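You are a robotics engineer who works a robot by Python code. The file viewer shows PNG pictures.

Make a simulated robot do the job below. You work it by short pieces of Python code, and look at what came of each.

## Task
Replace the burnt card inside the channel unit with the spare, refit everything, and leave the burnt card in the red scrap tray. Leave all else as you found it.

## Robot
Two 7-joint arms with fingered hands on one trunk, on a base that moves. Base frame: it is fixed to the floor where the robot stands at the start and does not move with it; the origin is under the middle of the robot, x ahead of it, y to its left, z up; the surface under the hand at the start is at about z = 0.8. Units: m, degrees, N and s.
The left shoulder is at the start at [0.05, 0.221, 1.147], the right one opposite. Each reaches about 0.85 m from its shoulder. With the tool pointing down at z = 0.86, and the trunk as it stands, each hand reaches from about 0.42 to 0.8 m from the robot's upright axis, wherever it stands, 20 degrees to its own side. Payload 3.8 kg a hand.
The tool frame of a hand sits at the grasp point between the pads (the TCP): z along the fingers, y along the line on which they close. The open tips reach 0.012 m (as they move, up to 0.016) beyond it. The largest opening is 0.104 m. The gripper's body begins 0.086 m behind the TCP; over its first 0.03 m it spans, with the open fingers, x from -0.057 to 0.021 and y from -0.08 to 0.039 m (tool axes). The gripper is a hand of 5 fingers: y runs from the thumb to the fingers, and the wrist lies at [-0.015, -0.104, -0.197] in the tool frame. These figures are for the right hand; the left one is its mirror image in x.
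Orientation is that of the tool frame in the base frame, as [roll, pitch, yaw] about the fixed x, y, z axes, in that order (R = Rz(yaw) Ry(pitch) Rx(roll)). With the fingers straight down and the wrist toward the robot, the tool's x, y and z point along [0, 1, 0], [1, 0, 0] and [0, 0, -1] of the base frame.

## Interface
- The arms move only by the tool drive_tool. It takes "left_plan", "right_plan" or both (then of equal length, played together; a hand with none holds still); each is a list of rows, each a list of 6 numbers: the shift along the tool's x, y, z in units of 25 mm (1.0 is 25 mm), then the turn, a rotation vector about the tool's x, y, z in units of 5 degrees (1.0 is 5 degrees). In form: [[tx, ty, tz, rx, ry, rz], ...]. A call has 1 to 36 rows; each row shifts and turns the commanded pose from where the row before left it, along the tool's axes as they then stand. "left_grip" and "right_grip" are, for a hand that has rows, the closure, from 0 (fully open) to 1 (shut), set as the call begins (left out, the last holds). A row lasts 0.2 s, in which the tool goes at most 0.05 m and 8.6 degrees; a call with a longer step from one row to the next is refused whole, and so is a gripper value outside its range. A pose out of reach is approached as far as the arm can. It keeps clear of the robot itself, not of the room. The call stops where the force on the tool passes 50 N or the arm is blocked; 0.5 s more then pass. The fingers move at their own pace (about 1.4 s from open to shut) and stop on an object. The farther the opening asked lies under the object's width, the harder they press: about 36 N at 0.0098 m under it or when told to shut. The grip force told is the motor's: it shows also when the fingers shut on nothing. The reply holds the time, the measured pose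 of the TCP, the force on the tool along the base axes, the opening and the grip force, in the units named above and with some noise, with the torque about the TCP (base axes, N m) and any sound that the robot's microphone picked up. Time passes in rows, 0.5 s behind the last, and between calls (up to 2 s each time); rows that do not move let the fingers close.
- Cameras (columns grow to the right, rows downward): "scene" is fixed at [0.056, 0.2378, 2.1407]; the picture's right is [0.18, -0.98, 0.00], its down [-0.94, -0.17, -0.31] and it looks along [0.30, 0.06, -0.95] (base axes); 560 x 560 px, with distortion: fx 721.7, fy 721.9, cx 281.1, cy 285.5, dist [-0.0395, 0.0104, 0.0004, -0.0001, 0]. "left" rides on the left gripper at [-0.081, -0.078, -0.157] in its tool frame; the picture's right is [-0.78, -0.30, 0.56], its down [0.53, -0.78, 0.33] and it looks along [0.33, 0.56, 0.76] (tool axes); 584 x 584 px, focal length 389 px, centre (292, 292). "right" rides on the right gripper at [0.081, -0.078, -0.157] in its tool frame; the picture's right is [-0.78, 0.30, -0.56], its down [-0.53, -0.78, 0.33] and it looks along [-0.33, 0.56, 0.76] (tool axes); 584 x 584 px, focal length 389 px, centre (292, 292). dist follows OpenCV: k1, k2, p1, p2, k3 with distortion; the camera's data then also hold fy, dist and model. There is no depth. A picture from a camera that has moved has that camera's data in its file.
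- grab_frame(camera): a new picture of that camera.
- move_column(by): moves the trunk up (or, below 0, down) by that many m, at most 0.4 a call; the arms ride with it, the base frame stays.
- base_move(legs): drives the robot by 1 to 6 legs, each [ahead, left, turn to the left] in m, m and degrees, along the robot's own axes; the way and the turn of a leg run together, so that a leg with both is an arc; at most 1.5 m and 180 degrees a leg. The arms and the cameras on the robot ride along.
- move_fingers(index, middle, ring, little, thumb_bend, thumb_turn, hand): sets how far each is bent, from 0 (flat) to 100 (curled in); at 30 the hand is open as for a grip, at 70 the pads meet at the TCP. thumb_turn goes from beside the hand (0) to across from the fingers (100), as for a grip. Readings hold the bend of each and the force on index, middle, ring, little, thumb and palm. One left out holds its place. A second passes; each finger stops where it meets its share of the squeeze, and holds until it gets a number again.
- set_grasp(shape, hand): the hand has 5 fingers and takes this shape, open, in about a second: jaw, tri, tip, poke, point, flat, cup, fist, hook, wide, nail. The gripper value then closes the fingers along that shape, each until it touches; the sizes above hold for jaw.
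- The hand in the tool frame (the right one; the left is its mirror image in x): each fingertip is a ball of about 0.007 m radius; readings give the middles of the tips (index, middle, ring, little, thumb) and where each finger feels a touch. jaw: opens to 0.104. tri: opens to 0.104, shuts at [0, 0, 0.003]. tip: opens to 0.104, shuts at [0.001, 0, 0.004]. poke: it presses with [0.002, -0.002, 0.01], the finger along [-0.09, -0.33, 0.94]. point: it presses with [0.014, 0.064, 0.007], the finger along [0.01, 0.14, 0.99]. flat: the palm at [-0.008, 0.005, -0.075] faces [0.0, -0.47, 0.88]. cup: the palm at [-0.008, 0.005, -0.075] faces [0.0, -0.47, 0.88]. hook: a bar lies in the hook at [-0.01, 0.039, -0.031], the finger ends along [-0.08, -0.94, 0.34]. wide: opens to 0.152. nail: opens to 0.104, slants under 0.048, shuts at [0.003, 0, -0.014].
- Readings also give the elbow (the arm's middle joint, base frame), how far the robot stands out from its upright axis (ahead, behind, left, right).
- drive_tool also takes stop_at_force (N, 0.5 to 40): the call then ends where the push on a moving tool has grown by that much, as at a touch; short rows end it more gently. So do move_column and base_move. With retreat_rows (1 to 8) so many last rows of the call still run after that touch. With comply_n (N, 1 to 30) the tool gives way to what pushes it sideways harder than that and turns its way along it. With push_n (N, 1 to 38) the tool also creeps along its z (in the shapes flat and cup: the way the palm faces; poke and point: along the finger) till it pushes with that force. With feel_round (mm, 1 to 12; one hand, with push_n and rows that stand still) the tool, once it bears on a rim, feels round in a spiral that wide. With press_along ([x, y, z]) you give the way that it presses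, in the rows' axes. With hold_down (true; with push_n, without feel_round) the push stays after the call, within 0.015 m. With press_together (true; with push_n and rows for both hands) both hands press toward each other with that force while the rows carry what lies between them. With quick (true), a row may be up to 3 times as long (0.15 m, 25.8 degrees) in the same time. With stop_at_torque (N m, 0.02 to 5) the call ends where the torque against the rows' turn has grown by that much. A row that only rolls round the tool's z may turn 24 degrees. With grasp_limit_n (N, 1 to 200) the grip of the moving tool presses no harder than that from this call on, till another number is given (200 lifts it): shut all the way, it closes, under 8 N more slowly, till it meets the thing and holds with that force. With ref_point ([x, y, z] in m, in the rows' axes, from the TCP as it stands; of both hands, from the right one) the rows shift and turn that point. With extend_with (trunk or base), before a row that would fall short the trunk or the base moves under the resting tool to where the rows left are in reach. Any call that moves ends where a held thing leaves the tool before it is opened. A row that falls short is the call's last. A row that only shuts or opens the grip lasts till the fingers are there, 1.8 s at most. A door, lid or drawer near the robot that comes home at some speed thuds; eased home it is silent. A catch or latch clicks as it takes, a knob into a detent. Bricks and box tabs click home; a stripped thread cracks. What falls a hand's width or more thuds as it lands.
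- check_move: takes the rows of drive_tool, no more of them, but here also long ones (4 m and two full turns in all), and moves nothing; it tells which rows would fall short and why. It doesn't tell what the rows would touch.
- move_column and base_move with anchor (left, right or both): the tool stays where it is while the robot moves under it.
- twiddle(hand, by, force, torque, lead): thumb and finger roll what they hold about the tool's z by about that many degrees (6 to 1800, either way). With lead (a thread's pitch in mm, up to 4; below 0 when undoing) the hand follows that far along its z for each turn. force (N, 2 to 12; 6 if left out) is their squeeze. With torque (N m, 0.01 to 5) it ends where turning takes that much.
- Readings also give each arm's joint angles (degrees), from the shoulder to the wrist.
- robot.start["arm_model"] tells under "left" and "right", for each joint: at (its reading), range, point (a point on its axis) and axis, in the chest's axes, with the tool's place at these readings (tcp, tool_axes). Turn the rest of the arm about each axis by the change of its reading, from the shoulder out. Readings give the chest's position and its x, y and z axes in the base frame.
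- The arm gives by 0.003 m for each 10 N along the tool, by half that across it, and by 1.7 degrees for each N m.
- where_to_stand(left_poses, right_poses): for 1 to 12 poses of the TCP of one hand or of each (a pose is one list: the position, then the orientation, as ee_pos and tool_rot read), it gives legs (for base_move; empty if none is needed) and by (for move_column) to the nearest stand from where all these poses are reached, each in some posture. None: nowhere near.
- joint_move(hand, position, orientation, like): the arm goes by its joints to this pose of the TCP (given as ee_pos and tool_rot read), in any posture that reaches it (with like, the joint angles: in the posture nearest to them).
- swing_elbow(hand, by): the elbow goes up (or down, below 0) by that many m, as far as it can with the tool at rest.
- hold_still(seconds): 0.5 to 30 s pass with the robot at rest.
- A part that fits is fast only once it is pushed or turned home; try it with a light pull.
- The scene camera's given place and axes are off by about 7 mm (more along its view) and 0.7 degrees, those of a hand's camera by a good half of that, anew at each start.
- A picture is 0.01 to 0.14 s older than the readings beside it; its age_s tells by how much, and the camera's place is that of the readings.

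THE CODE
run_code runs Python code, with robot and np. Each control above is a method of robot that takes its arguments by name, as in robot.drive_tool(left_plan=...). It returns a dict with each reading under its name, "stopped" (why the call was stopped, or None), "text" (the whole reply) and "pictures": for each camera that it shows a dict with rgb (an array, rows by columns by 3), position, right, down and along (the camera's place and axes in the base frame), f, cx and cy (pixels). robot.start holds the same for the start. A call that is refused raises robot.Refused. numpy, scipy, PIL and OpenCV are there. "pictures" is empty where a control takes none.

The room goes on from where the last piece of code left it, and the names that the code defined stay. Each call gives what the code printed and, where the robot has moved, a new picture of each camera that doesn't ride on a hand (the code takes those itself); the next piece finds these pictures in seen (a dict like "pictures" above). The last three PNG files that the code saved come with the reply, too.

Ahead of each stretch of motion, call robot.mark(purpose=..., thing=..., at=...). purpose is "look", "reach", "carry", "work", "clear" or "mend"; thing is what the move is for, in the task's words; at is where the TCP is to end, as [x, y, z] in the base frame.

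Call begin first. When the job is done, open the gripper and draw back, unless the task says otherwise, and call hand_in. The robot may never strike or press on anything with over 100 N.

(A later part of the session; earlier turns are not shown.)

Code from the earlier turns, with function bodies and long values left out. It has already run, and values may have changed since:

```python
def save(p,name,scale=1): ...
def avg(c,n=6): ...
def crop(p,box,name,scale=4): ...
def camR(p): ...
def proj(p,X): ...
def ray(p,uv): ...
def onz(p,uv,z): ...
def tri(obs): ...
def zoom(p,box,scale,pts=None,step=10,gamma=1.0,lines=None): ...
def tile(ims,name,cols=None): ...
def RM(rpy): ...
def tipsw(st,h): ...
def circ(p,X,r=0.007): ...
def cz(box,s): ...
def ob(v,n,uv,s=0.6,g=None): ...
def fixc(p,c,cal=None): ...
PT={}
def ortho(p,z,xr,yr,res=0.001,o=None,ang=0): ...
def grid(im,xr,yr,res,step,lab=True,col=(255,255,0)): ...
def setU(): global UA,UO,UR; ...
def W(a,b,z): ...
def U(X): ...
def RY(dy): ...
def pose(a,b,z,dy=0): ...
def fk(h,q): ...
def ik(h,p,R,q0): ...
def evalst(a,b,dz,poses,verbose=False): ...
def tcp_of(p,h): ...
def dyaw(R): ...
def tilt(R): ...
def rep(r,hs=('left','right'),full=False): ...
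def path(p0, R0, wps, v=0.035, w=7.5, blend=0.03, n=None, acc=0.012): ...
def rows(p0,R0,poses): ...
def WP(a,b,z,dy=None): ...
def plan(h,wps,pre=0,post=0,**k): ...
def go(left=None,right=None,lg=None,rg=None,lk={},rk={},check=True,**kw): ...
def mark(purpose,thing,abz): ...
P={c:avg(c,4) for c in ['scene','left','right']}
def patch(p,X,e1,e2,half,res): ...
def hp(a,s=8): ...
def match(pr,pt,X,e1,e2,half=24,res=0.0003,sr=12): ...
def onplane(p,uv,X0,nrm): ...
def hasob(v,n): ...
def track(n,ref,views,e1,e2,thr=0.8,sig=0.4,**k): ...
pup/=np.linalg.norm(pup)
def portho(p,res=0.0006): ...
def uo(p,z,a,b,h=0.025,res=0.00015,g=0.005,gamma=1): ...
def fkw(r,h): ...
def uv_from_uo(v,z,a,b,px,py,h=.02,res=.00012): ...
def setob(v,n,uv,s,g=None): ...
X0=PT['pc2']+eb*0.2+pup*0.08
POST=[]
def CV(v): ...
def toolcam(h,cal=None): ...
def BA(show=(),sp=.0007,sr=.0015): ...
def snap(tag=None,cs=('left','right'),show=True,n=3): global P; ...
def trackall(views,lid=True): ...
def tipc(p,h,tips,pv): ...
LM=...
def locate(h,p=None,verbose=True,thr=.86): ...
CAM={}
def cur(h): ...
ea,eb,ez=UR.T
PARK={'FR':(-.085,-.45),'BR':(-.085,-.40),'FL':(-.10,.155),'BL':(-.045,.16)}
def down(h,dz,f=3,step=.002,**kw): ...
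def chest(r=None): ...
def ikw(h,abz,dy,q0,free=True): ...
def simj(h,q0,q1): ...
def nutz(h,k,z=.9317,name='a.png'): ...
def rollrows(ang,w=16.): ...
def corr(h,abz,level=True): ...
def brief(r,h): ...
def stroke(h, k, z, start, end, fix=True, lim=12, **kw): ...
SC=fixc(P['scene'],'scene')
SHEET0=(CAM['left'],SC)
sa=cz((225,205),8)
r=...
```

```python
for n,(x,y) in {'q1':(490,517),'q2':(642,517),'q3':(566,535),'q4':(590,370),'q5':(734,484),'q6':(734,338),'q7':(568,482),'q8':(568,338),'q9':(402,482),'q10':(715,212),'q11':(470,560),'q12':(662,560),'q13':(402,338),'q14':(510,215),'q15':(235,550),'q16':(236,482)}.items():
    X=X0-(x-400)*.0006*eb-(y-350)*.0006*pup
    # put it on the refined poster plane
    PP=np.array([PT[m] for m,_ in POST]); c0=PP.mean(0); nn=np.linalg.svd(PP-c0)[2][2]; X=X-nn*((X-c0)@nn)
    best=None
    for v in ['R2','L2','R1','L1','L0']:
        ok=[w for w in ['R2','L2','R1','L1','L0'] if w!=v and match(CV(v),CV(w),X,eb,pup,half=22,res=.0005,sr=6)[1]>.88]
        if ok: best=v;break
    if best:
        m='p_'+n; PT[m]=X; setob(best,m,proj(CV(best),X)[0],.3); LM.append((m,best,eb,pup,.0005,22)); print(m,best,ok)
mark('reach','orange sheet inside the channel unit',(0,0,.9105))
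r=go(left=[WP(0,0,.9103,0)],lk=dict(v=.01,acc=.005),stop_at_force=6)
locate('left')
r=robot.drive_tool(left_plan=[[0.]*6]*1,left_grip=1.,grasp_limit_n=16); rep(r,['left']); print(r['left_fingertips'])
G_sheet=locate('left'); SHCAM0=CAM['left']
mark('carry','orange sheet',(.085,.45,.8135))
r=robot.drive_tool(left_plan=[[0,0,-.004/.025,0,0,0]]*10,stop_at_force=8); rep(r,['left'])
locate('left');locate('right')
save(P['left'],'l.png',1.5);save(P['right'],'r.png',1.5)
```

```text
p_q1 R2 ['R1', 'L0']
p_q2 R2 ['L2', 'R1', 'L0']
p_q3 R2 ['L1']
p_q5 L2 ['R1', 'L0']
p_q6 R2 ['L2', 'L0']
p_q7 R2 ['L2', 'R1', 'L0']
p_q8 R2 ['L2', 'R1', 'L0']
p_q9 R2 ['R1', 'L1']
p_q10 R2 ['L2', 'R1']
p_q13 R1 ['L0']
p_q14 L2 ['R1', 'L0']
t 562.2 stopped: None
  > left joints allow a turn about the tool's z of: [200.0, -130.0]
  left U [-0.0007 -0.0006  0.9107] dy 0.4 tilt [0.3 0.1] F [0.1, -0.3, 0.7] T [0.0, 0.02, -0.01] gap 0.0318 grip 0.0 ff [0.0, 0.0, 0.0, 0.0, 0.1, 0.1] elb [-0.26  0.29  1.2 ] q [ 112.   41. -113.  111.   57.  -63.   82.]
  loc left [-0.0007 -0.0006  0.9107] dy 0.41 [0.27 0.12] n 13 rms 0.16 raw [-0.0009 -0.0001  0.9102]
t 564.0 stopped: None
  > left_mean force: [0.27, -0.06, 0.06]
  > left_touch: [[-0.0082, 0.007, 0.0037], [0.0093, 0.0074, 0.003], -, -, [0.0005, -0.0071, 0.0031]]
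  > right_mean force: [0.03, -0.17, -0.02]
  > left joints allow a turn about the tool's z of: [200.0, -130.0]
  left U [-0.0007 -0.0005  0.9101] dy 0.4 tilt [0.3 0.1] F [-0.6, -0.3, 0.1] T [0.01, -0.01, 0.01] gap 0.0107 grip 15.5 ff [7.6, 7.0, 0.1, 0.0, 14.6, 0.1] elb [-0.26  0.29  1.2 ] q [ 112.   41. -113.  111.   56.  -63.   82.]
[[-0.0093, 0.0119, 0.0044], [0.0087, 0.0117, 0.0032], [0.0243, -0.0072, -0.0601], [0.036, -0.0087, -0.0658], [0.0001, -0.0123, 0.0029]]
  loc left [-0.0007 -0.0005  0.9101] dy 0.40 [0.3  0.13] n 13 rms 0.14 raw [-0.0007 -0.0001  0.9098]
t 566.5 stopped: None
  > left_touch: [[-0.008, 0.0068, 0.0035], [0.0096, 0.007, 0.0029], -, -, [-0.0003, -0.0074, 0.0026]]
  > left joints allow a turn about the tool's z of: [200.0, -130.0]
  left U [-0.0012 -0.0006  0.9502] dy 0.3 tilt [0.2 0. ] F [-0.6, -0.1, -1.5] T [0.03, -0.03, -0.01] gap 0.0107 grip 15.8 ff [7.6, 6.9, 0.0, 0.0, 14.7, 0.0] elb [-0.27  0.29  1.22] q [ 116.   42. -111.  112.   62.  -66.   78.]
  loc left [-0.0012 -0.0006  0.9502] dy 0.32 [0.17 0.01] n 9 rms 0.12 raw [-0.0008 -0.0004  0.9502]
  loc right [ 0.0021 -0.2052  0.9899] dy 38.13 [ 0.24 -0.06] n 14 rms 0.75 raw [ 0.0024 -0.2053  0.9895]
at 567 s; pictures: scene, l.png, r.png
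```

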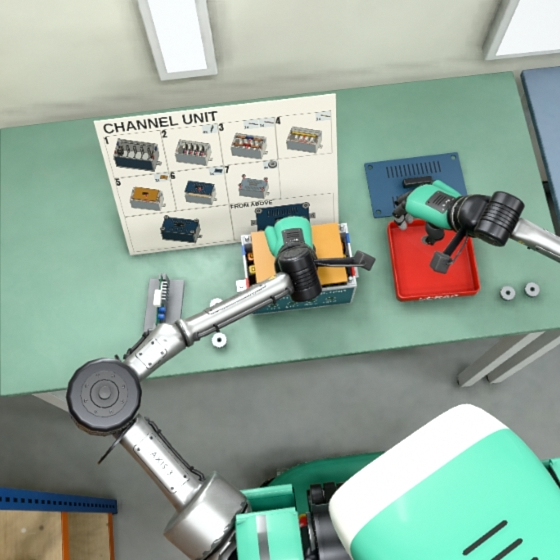

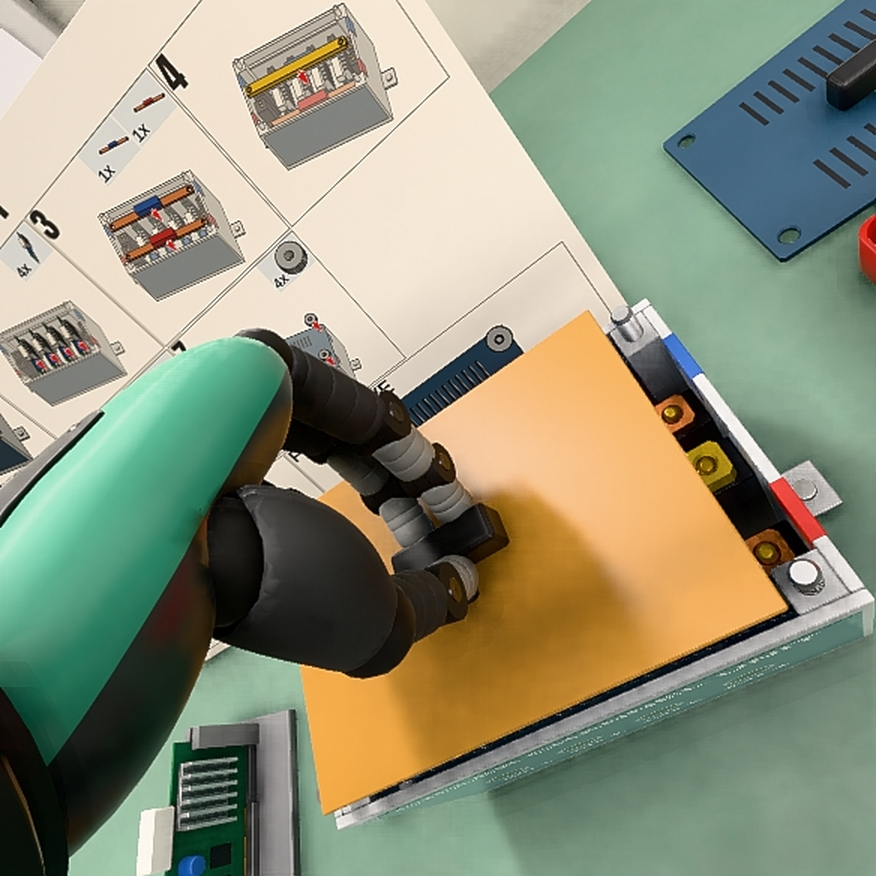

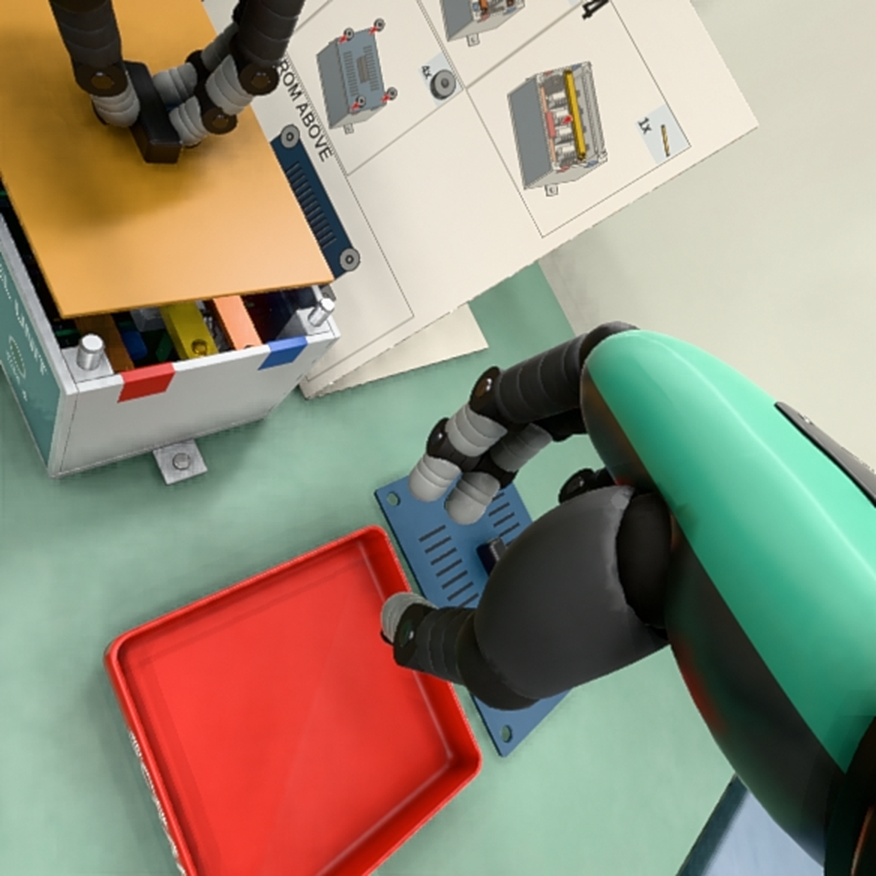

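```python
PARK['sheet']=(.085,.45)
r=go(left=[WP(-.001,.01,.965,0),WP(.01,.42,.955,0),WP(*PARK['sheet'],.88,0),WP(*PARK['sheet'],.823,0)],lk=dict(blend=[.01,.05,.03],v=.04))
r=down('left',.014,3)
locate('right'); locate('left'); P['scene']=avg('scene',6); SC=fixc(P['scene'],'scene')
save(P['left'],'l.png',1.2);zoom(P['right'],(0,0,260,300),4,gamma=.7).save('r.png'); zoom(P['scene'],(235,215,365,315),10,gamma=.7).save('a.png')
```

```text
t 570.7 stopped: None
  > left_touch: [[-0.009, 0.0072, 0.0038], [0.0088, 0.0078, 0.0029], -, -, [0.0001, -0.0059, 0.003]]
  > left joints allow a turn about the tool's z of: [10.0, -10.0]
  left U [0.0871 0.4487 0.8224] dy -0.4 tilt [0.  0.1] F [0.5, 0.2, -0.5] T [0.0, 0.0, -0.03] gap 0.0108 grip 16.3 ff [8.3, 6.7, 0.0, 0.0, 14.9, 0.0] elb [-0.31  0.35  1.12] q [  91.   57. -108.   43.  122.  -36.  -27.]
t 572.3 stopped: stopped in row 6 (left hand): the force on the tool changed by as much as was asked; the commanded pose now lies on the row's line, as far along as the tool got
  > left_touch: [[-0.0081, 0.0067, 0.0028], [0.0095, 0.0069, 0.0029], -, -, [-0.0003, -0.0067, 0.0034]]
  > left joints allow a turn about the tool's z of: [10.0, 0.0]
  > stopped in row 6 (left hand): the force on the tool changed by as much as was asked; the commanded pose now lies on the row's line, as far along as the tool got
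  left U [0.0862 0.4493 0.8161] dy -0.2 tilt [-0.1  0. ] F [0.8, 0.5, 0.4] T [-0.01, -0.04, 0.04] gap 0.0107 grip 15.8 ff [8.4, 7.1, 0.0, 0.0, 15.3, 0.0] elb [-0.31  0.35  1.11] q [  90.   56. -108.   42.  123.  -36.  -28.]
  loc right [ 0.0018 -0.2052  0.9896] dy 38.13 [ 0.24 -0.07] n 15 rms 0.15 raw [ 0.002  -0.2053  0.9893]
  loc left [0.0862 0.4493 0.8161] dy -0.22 [-0.08  0.03] n 0 rms 0.00 raw [0.0862 0.4493 0.8161]
at 572 s; pictures: scene, l.png, r.png, a.png
```

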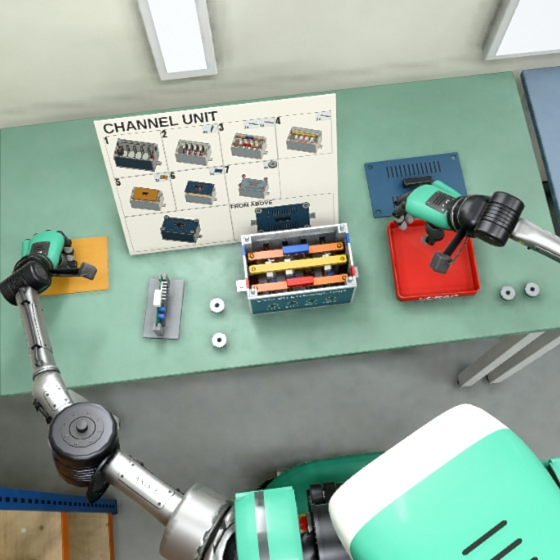

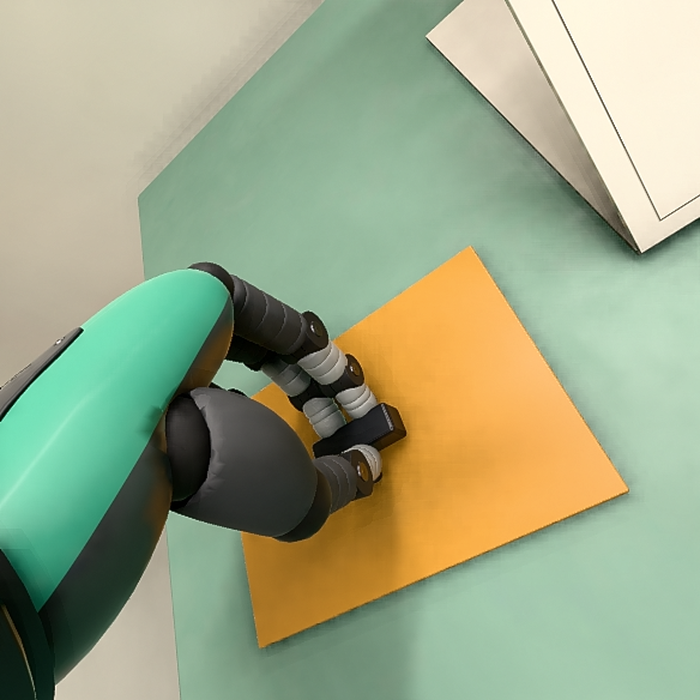

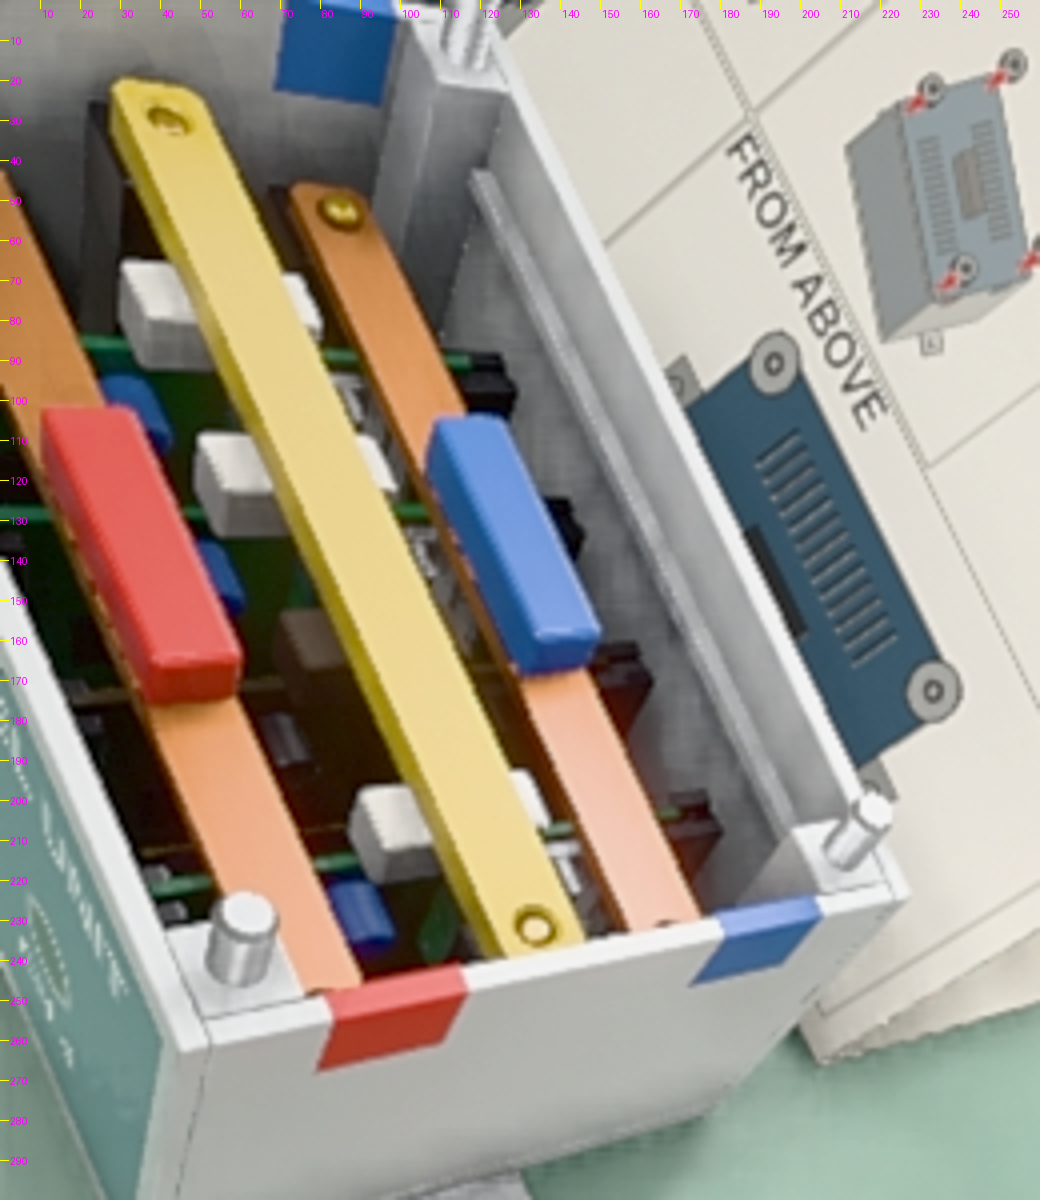

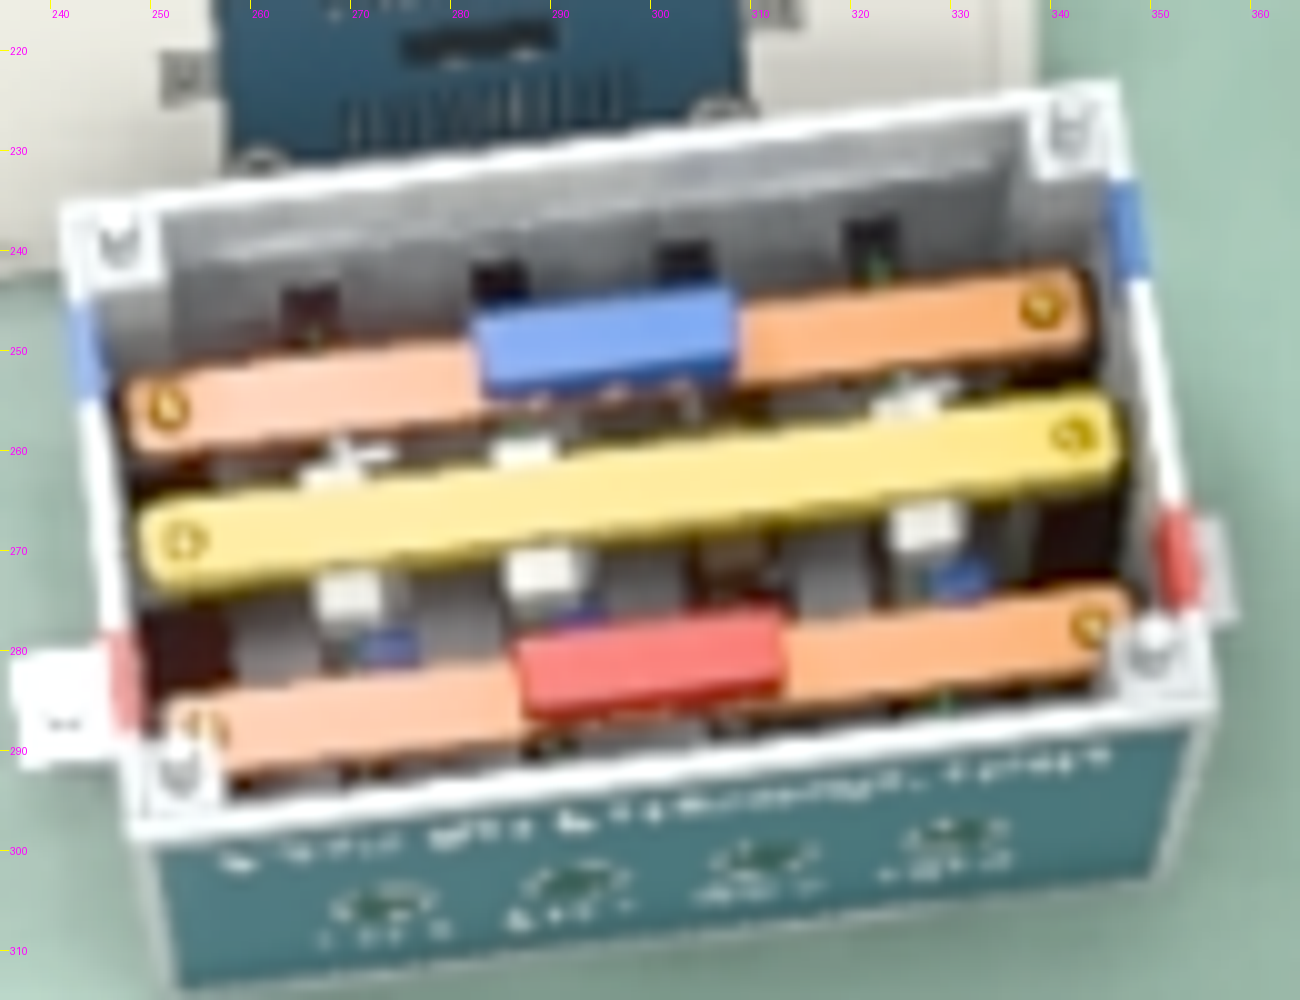

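```python
SHEETPARK=cur('left'); IN0=dict(R=CAM['right'],S=SC)
s10=cz((235,215),10); r4=cz((0,0),4)
for n,a,b in [('yL',(184,541),(168,121)),('yR',(1074,436),(534,927)),('bL',(168,409),(341,212)),('blueLB',(476,316),(497,416)),('blueRB',(731,286),(598,630)),('blueRF',(735,338),(537,634)),('redLF',(521,698),(46,410)),('redLB',(516,643),(131,408)),('redRB',(781,609),(240,655)),('redRF',(785,665),(154,658)),('tab1F',(318,608),(121,262)),('tab2F',(508,583),(196,435)),('tab4F',(893,538),(356,789)),('studFR',(1155,635),(245,914))]:
    X,e=tri([(SC,s10(*a)),(CAM['right'],r4(*b))]); print(n,U(X),e)
tile([uo(c,z,0,0,h=(.06,.10),res=.00025,g=.01,gamma=.7) for z in (.88,.887,.894) for c in IN0.values()],'b.png',2)
```

```text
yL [0.0001 0.083  0.8936] [array([0. , 0.1]), array([ 0.4, -0. ])]
yR [ 0.     -0.0829  0.894 ] [array([-0. ,  0.1]), array([ 0.3, -0.1])]
bL [0.0325 0.0833 0.8771] [array([-0. ,  0.1]), array([ 0.2, -0. ])]
blueLB [0.0381 0.0241 0.8906] [array([-0. ,  0.4]), array([ 0.9, -0. ])]
blueRB [ 0.0384 -0.0239  0.8904] [array([-0. ,  0.3]), array([ 0.7, -0. ])]
blueRF [ 0.0276 -0.0232  0.8893] [array([-0.1,  0.7]), array([ 1.8, -0.2])]
redLF [-0.0369  0.0247  0.8886] [array([0.1, 0.5]), array([ 1.4, -0.3])]
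redLB [-0.0255  0.0244  0.8896] [array([-0., -0.]), array([-0.1,  0. ])]
redRB [-0.0258 -0.0248  0.8911] [array([0. , 0.1]), array([ 0.3, -0.1])]
redRF [-0.0375 -0.0241  0.8912] [array([0.1, 0.5]), array([ 1.6, -0.5])]
tab1F [-0.0138  0.0598  0.8844] [array([0.1, 0.6]), array([ 1.8, -0.2])]
tab2F [-0.0136  0.0243  0.8839] [array([0.1, 0.8]), array([ 2.4, -0.4])]
tab4F [-0.0137 -0.0477  0.8845] [array([0.1, 0.7]), array([ 2.1, -0.5])]
studFR [-0.051  -0.0876  0.9278] [array([0., 0.]), array([ 0.2, -0.1])]
at 572 s; pictures: b.png
```

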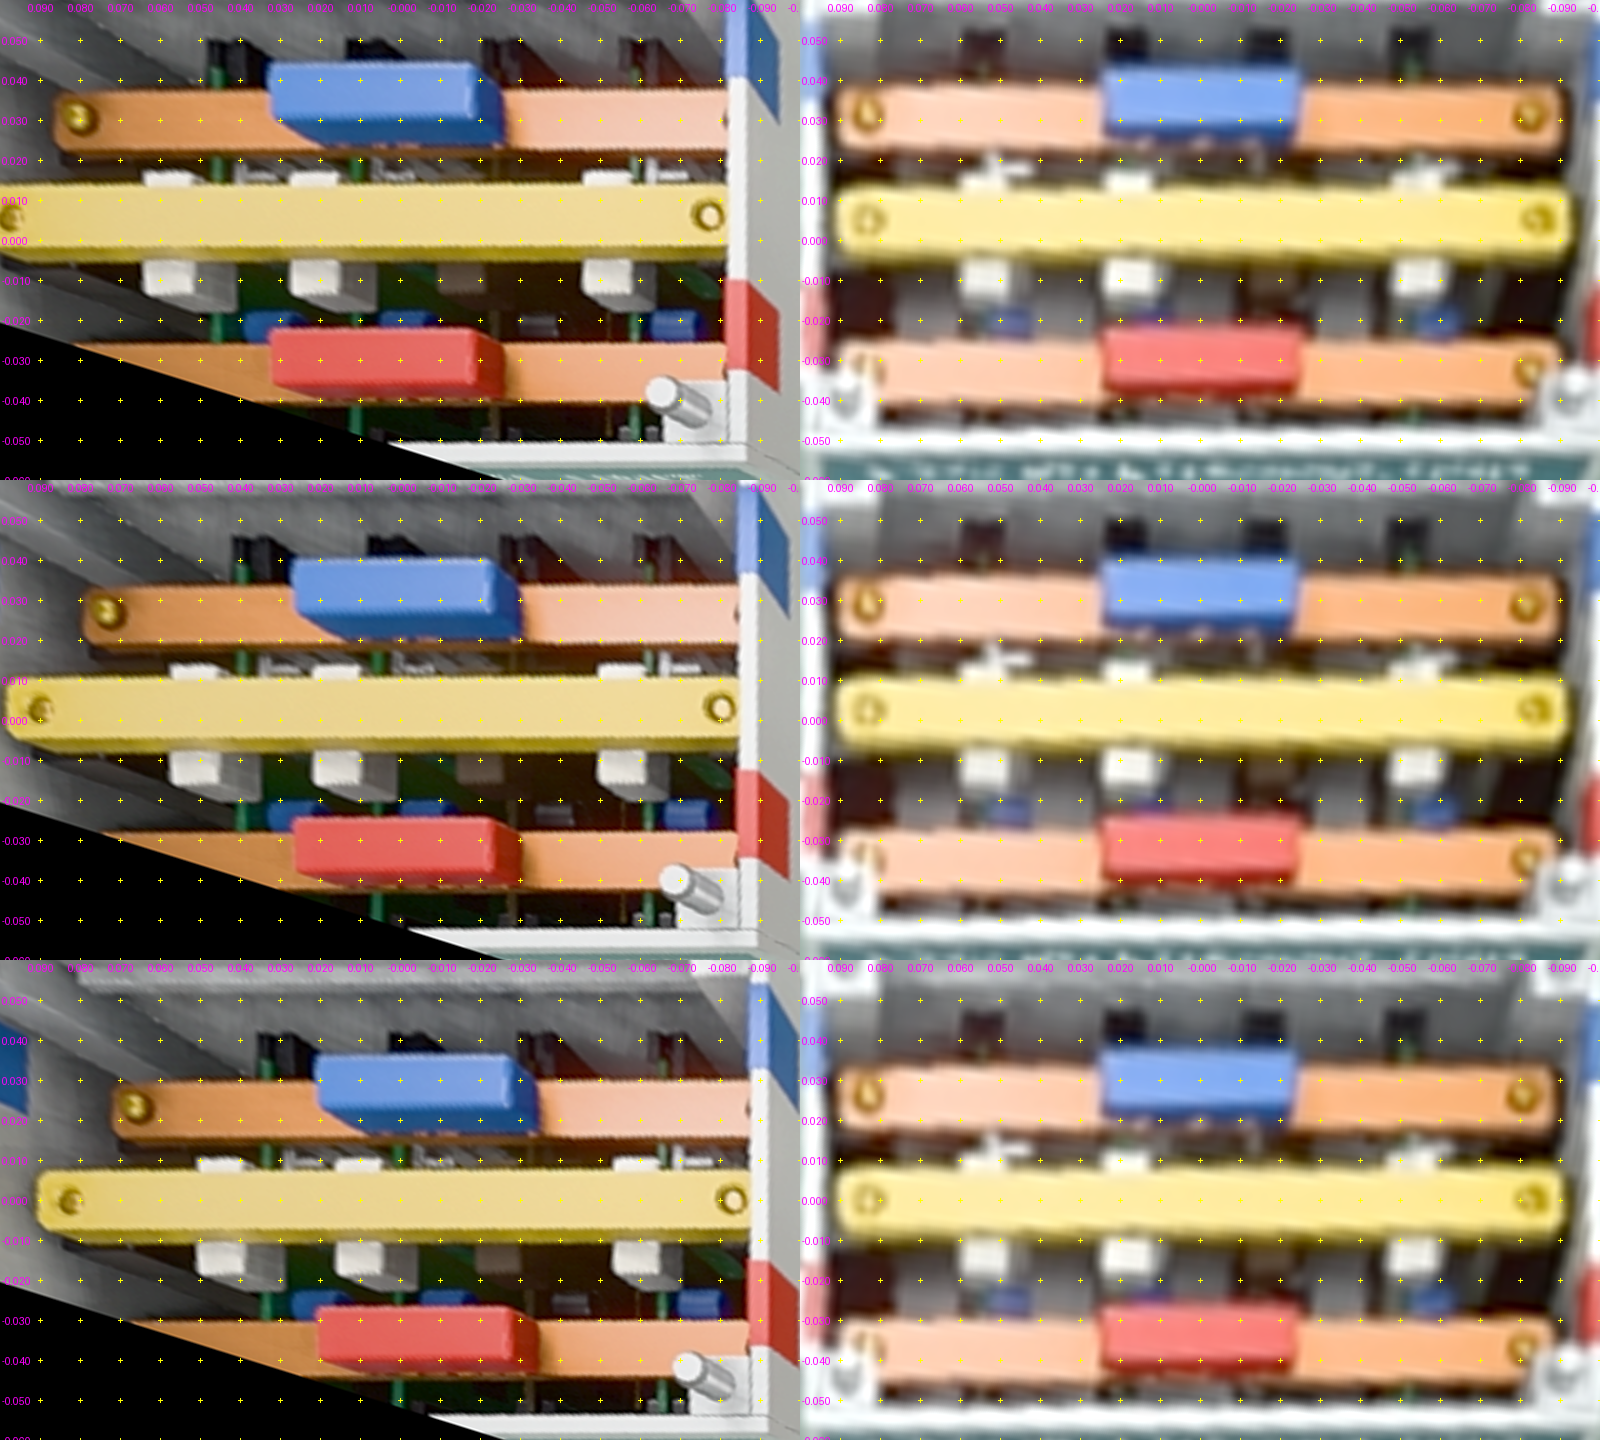

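```python
mark('reach','yellow hold-down bar',(0,0,.895))
r=go(left=[WP(.085,.449,.90,0),WP(.0,.36,.98,-15),WP(-.02,.185,.99,-45)],right=[WP(0,-.02,.985,3),WP(0,0,.925,0)],lk=dict(pre=2,blend=[.04,.06]),rk=dict(blend=.04),lg=.7,rg=.8)
print(r['right_fingertips'])
locate('right'); locate('left'); IN1=dict(CAM)
zoom(P['left'],(300,0,584,330),4,gamma=.7).save('l.png');zoom(P['right'],(0,170,400,584),3,gamma=.7).save('r.png')
tile([uo(CAM[h],z,0,0,h=(.06,.10),res=.00025,g=.01,gamma=.7) for z in (.885,.894) for h in ('left','right')],'b.png',2)
```

```text
t 575.8 stopped: None
  > left joints allow a turn about the tool's z of: [140.0, -200.0]
  > right joints allow a turn about the tool's z of: [70.0, -50.0]
  left U [-0.0186  0.1848  0.99  ] dy -45.0 tilt [0. 0.] F [-0.4, 0.1, -0.7] T [0.02, 0.02, -0.01] gap 0.0315 grip 0.1 ff [0.1, 0.0, 0.0, 0.0, 0.0, 0.0] elb [-0.39  0.39  1.18] q [ 117.   74. -106.  102.  108.  -56.  -22.]
  right U [-0.0006  0.0012  0.9252] dy 0.0 tilt [-0.1  0.1] F [-0.4, -0.8, 0.3] T [0.02, -0.01, -0.03] gap 0.0202 grip 0.1 ff [0.1, 0.0, 0.0, 0.0, 0.0, 0.0] elb [-0.2  -0.33  1.15] q [  98.    7.  -95.   86. -126.   79.  -96.]
[[0.0081, 0.017, 0.0035], [-0.0088, 0.017, 0.0042], [-0.0258, -0.0068, -0.0545], [-0.0377, -0.0092, -0.0614], [-0.0005, -0.0179, 0.003]]
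  loc right [-0.0006  0.0012  0.9252] dy 0.00 [-0.05  0.08] n 10 rms 0.13 raw [-0.0011  0.0016  0.925 ]
  loc left [-0.0186  0.1848  0.99  ] dy -44.98 [0.03 0.03] n 17 rms 0.14 raw [-0.0177  0.1851  0.9909]
at 576 s; pictures: scene, l.png, r.png, b.png
```

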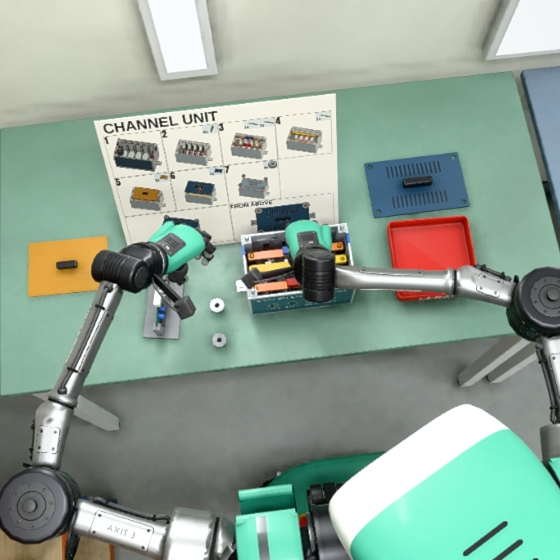

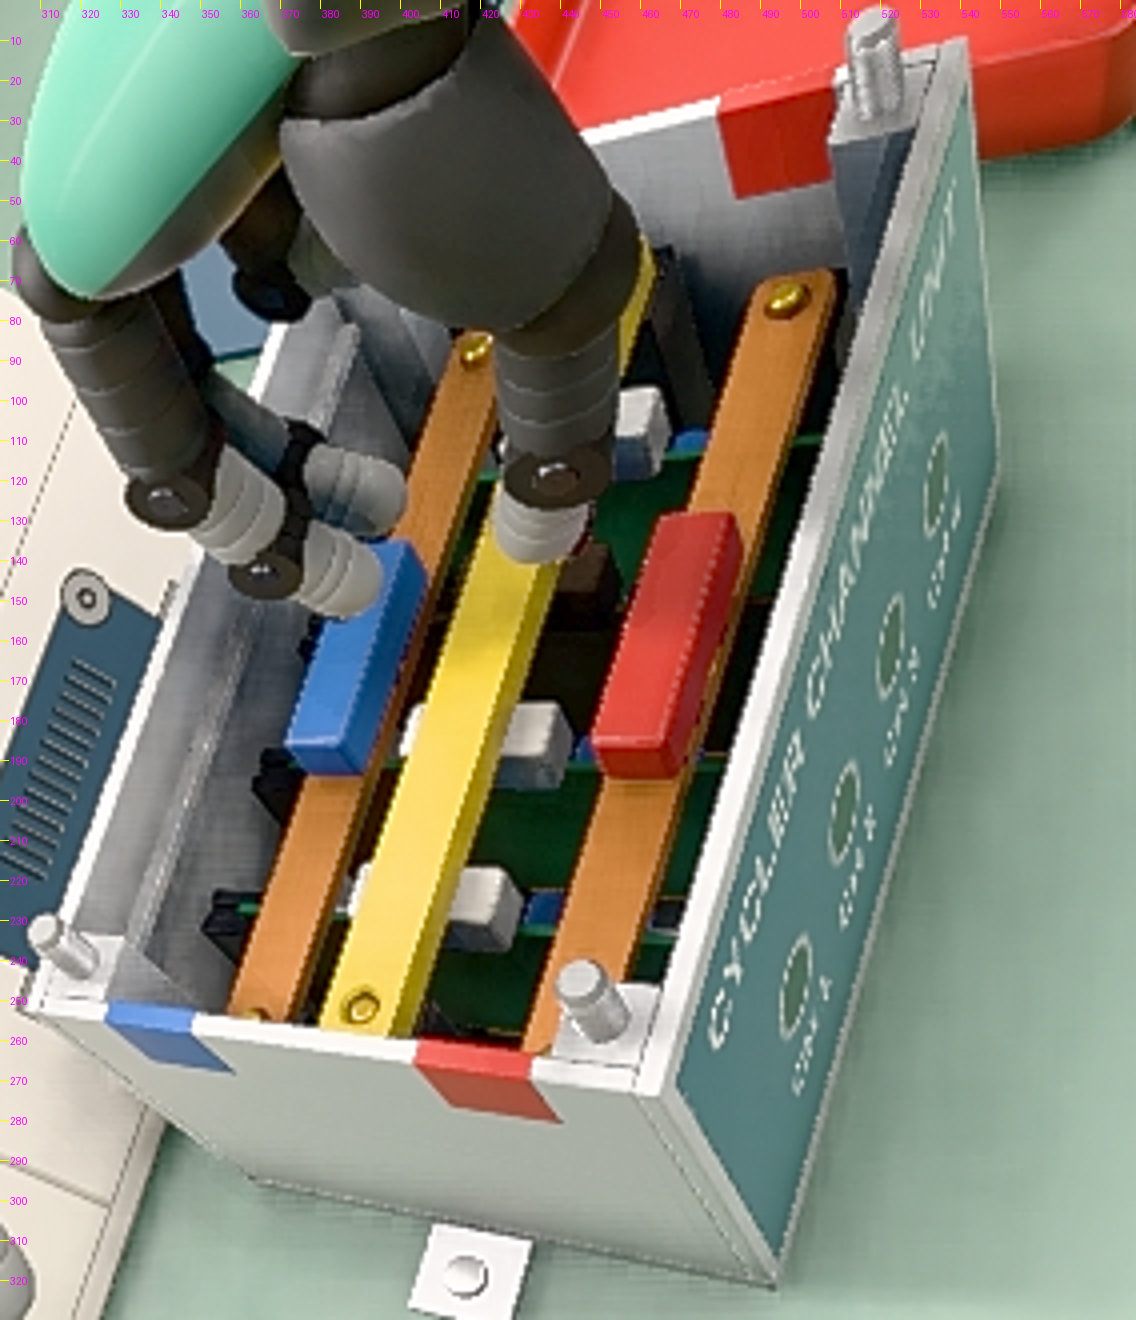

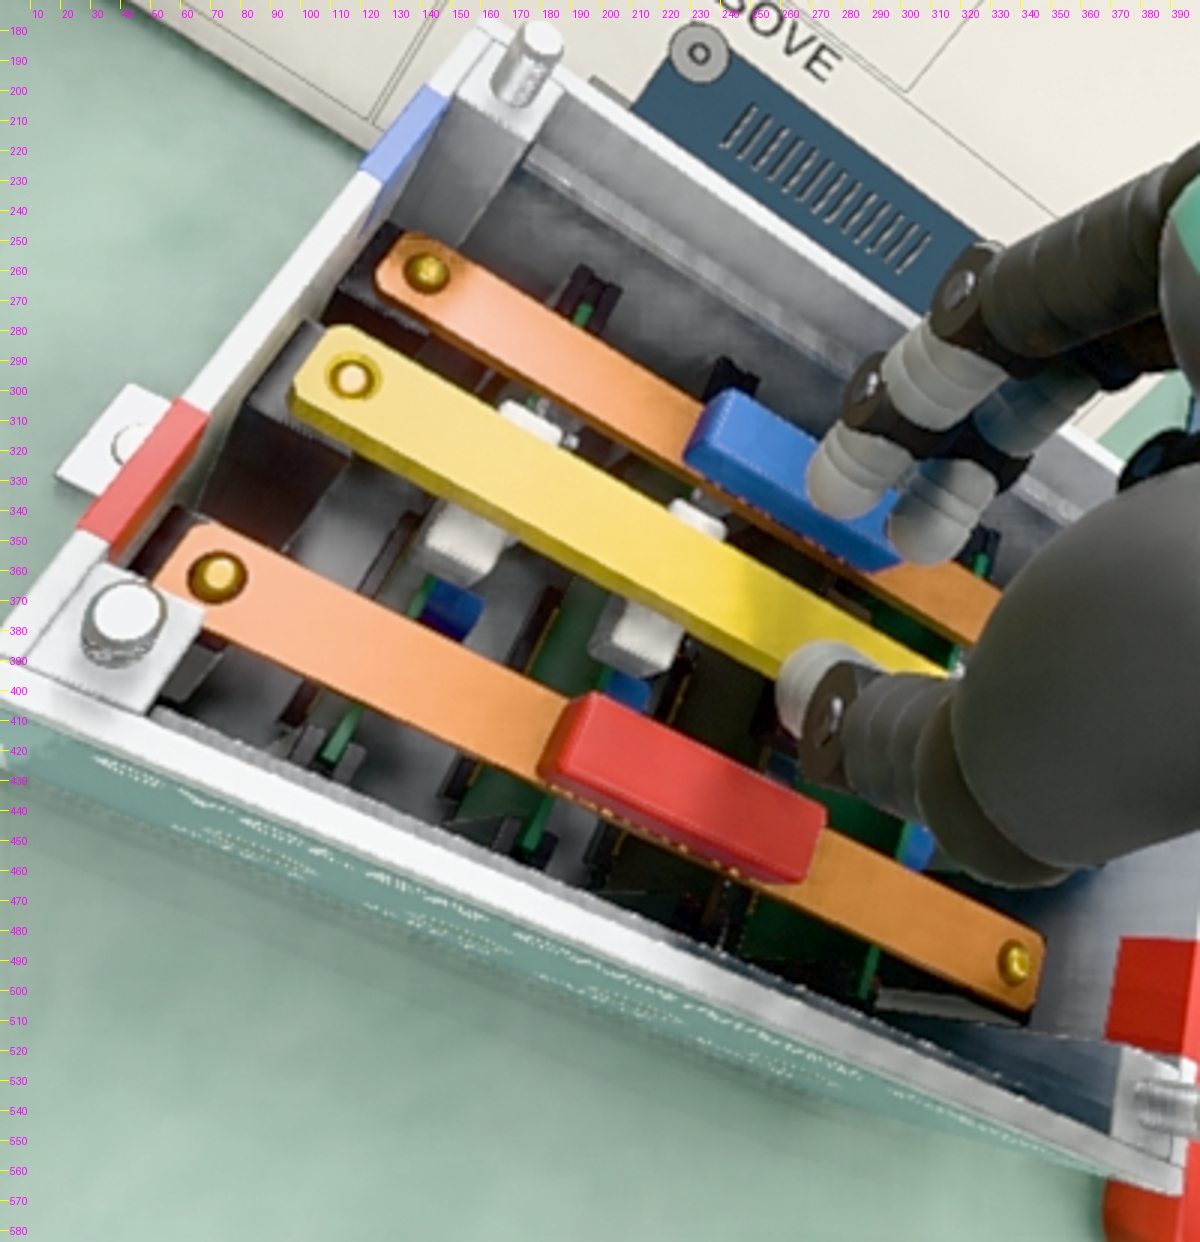

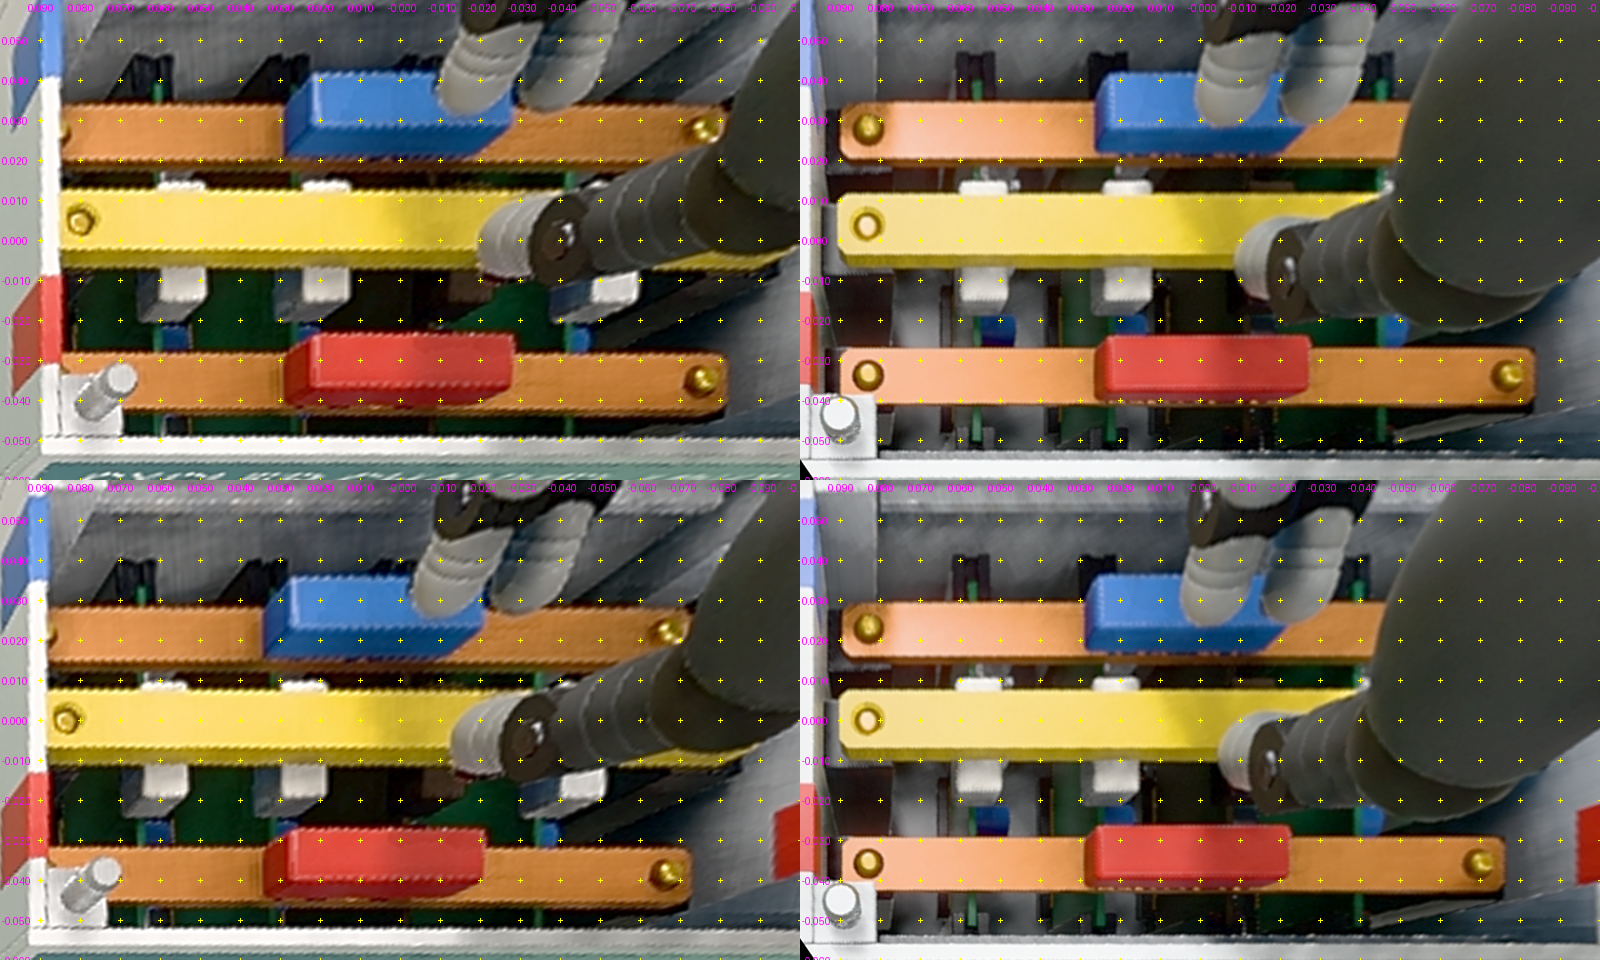

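```python
r=go(right=[WP(0.0002,0,.8945,0)],rk=dict(v=.008,acc=.004),stop_at_force=4)
locate('right')
r=robot.drive_tool(right_plan=[[0.]*6]*1,right_grip=1.,grasp_limit_n=20); rep(r,['right']); print(r['right_fingertips'])
G_y=locate('right'); YCAM0=CAM['right']; locate('left')
zoom(P['left'],(300,0,584,330),4,gamma=.7).save('l.png');zoom(P['right'],(0,170,400,584),3,gamma=.7).save('r.png')
```

```text
t 577.5 stopped: None
  > right_touch: [-, [-0.0098, 0.0218, 0.006], -, -, [0.0033, -0.0247, 0.0058]]
  > right joints allow a turn about the tool's z of: [60.0, -50.0]
  right U [-0.      0.0005  0.8962] dy 0.0 tilt [-0.   0.1] F [0.1, 0.9, 2.3] T [-0.01, -0.03, -0.02] gap 0.0201 grip 0.0 ff [0.1, 1.8, 0.0, 0.1, 1.0, 0.0] elb [-0.2  -0.33  1.14] q [  96.    7.  -98.   85. -128.   76.  -95.]
  loc right [-0.      0.0005  0.8962] dy 0.03 [-0.02  0.08] n 10 rms 0.16 raw [ 0.0004 -0.0004  0.8956]
t 578.6 stopped: None
  > left_mean force: [0.07, 0.03, 0.17]
  > right_mean force: [1.51, 0.21, 4.11]
  > right_touch: [[0.0113, 0.0084, 0.0055], [-0.0088, 0.0061, 0.0041], -, -, [-0.0001, -0.0079, 0.0036]]
  > right joints allow a turn about the tool's z of: [60.0, -50.0]
  right U [ 0.0008 -0.0011  0.8957] dy -0.1 tilt [ 0.3 -0.4] F [2.4, -0.8, 3.2] T [0.02, -0.06, -0.12] gap 0.0069 grip 19.5 ff [13.9, 8.4, 0.1, 0.0, 18.5, 0.0] elb [-0.2  -0.33  1.14] q [  96.    6.  -98.   85. -128.   77.  -95.]
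[[0.0092, 0.0105, 0.0053], [-0.0087, 0.0108, 0.0034], [-0.0258, -0.0067, -0.0576], [-0.0356, -0.0079, -0.0642], [-0.0001, -0.013, 0.0031]]
  loc right [ 0.0008 -0.0011  0.8957] dy -0.10 [ 0.26 -0.45] n 10 rms 0.13 raw [ 0.0003 -0.0013  0.896 ]
  loc left [-0.0184  0.1844  0.9899] dy -45.05 [0.11 0.02] n 16 rms 0.13 raw [-0.0178  0.1849  0.9911]
at 579 s; pictures: scene, l.png, r.png
```

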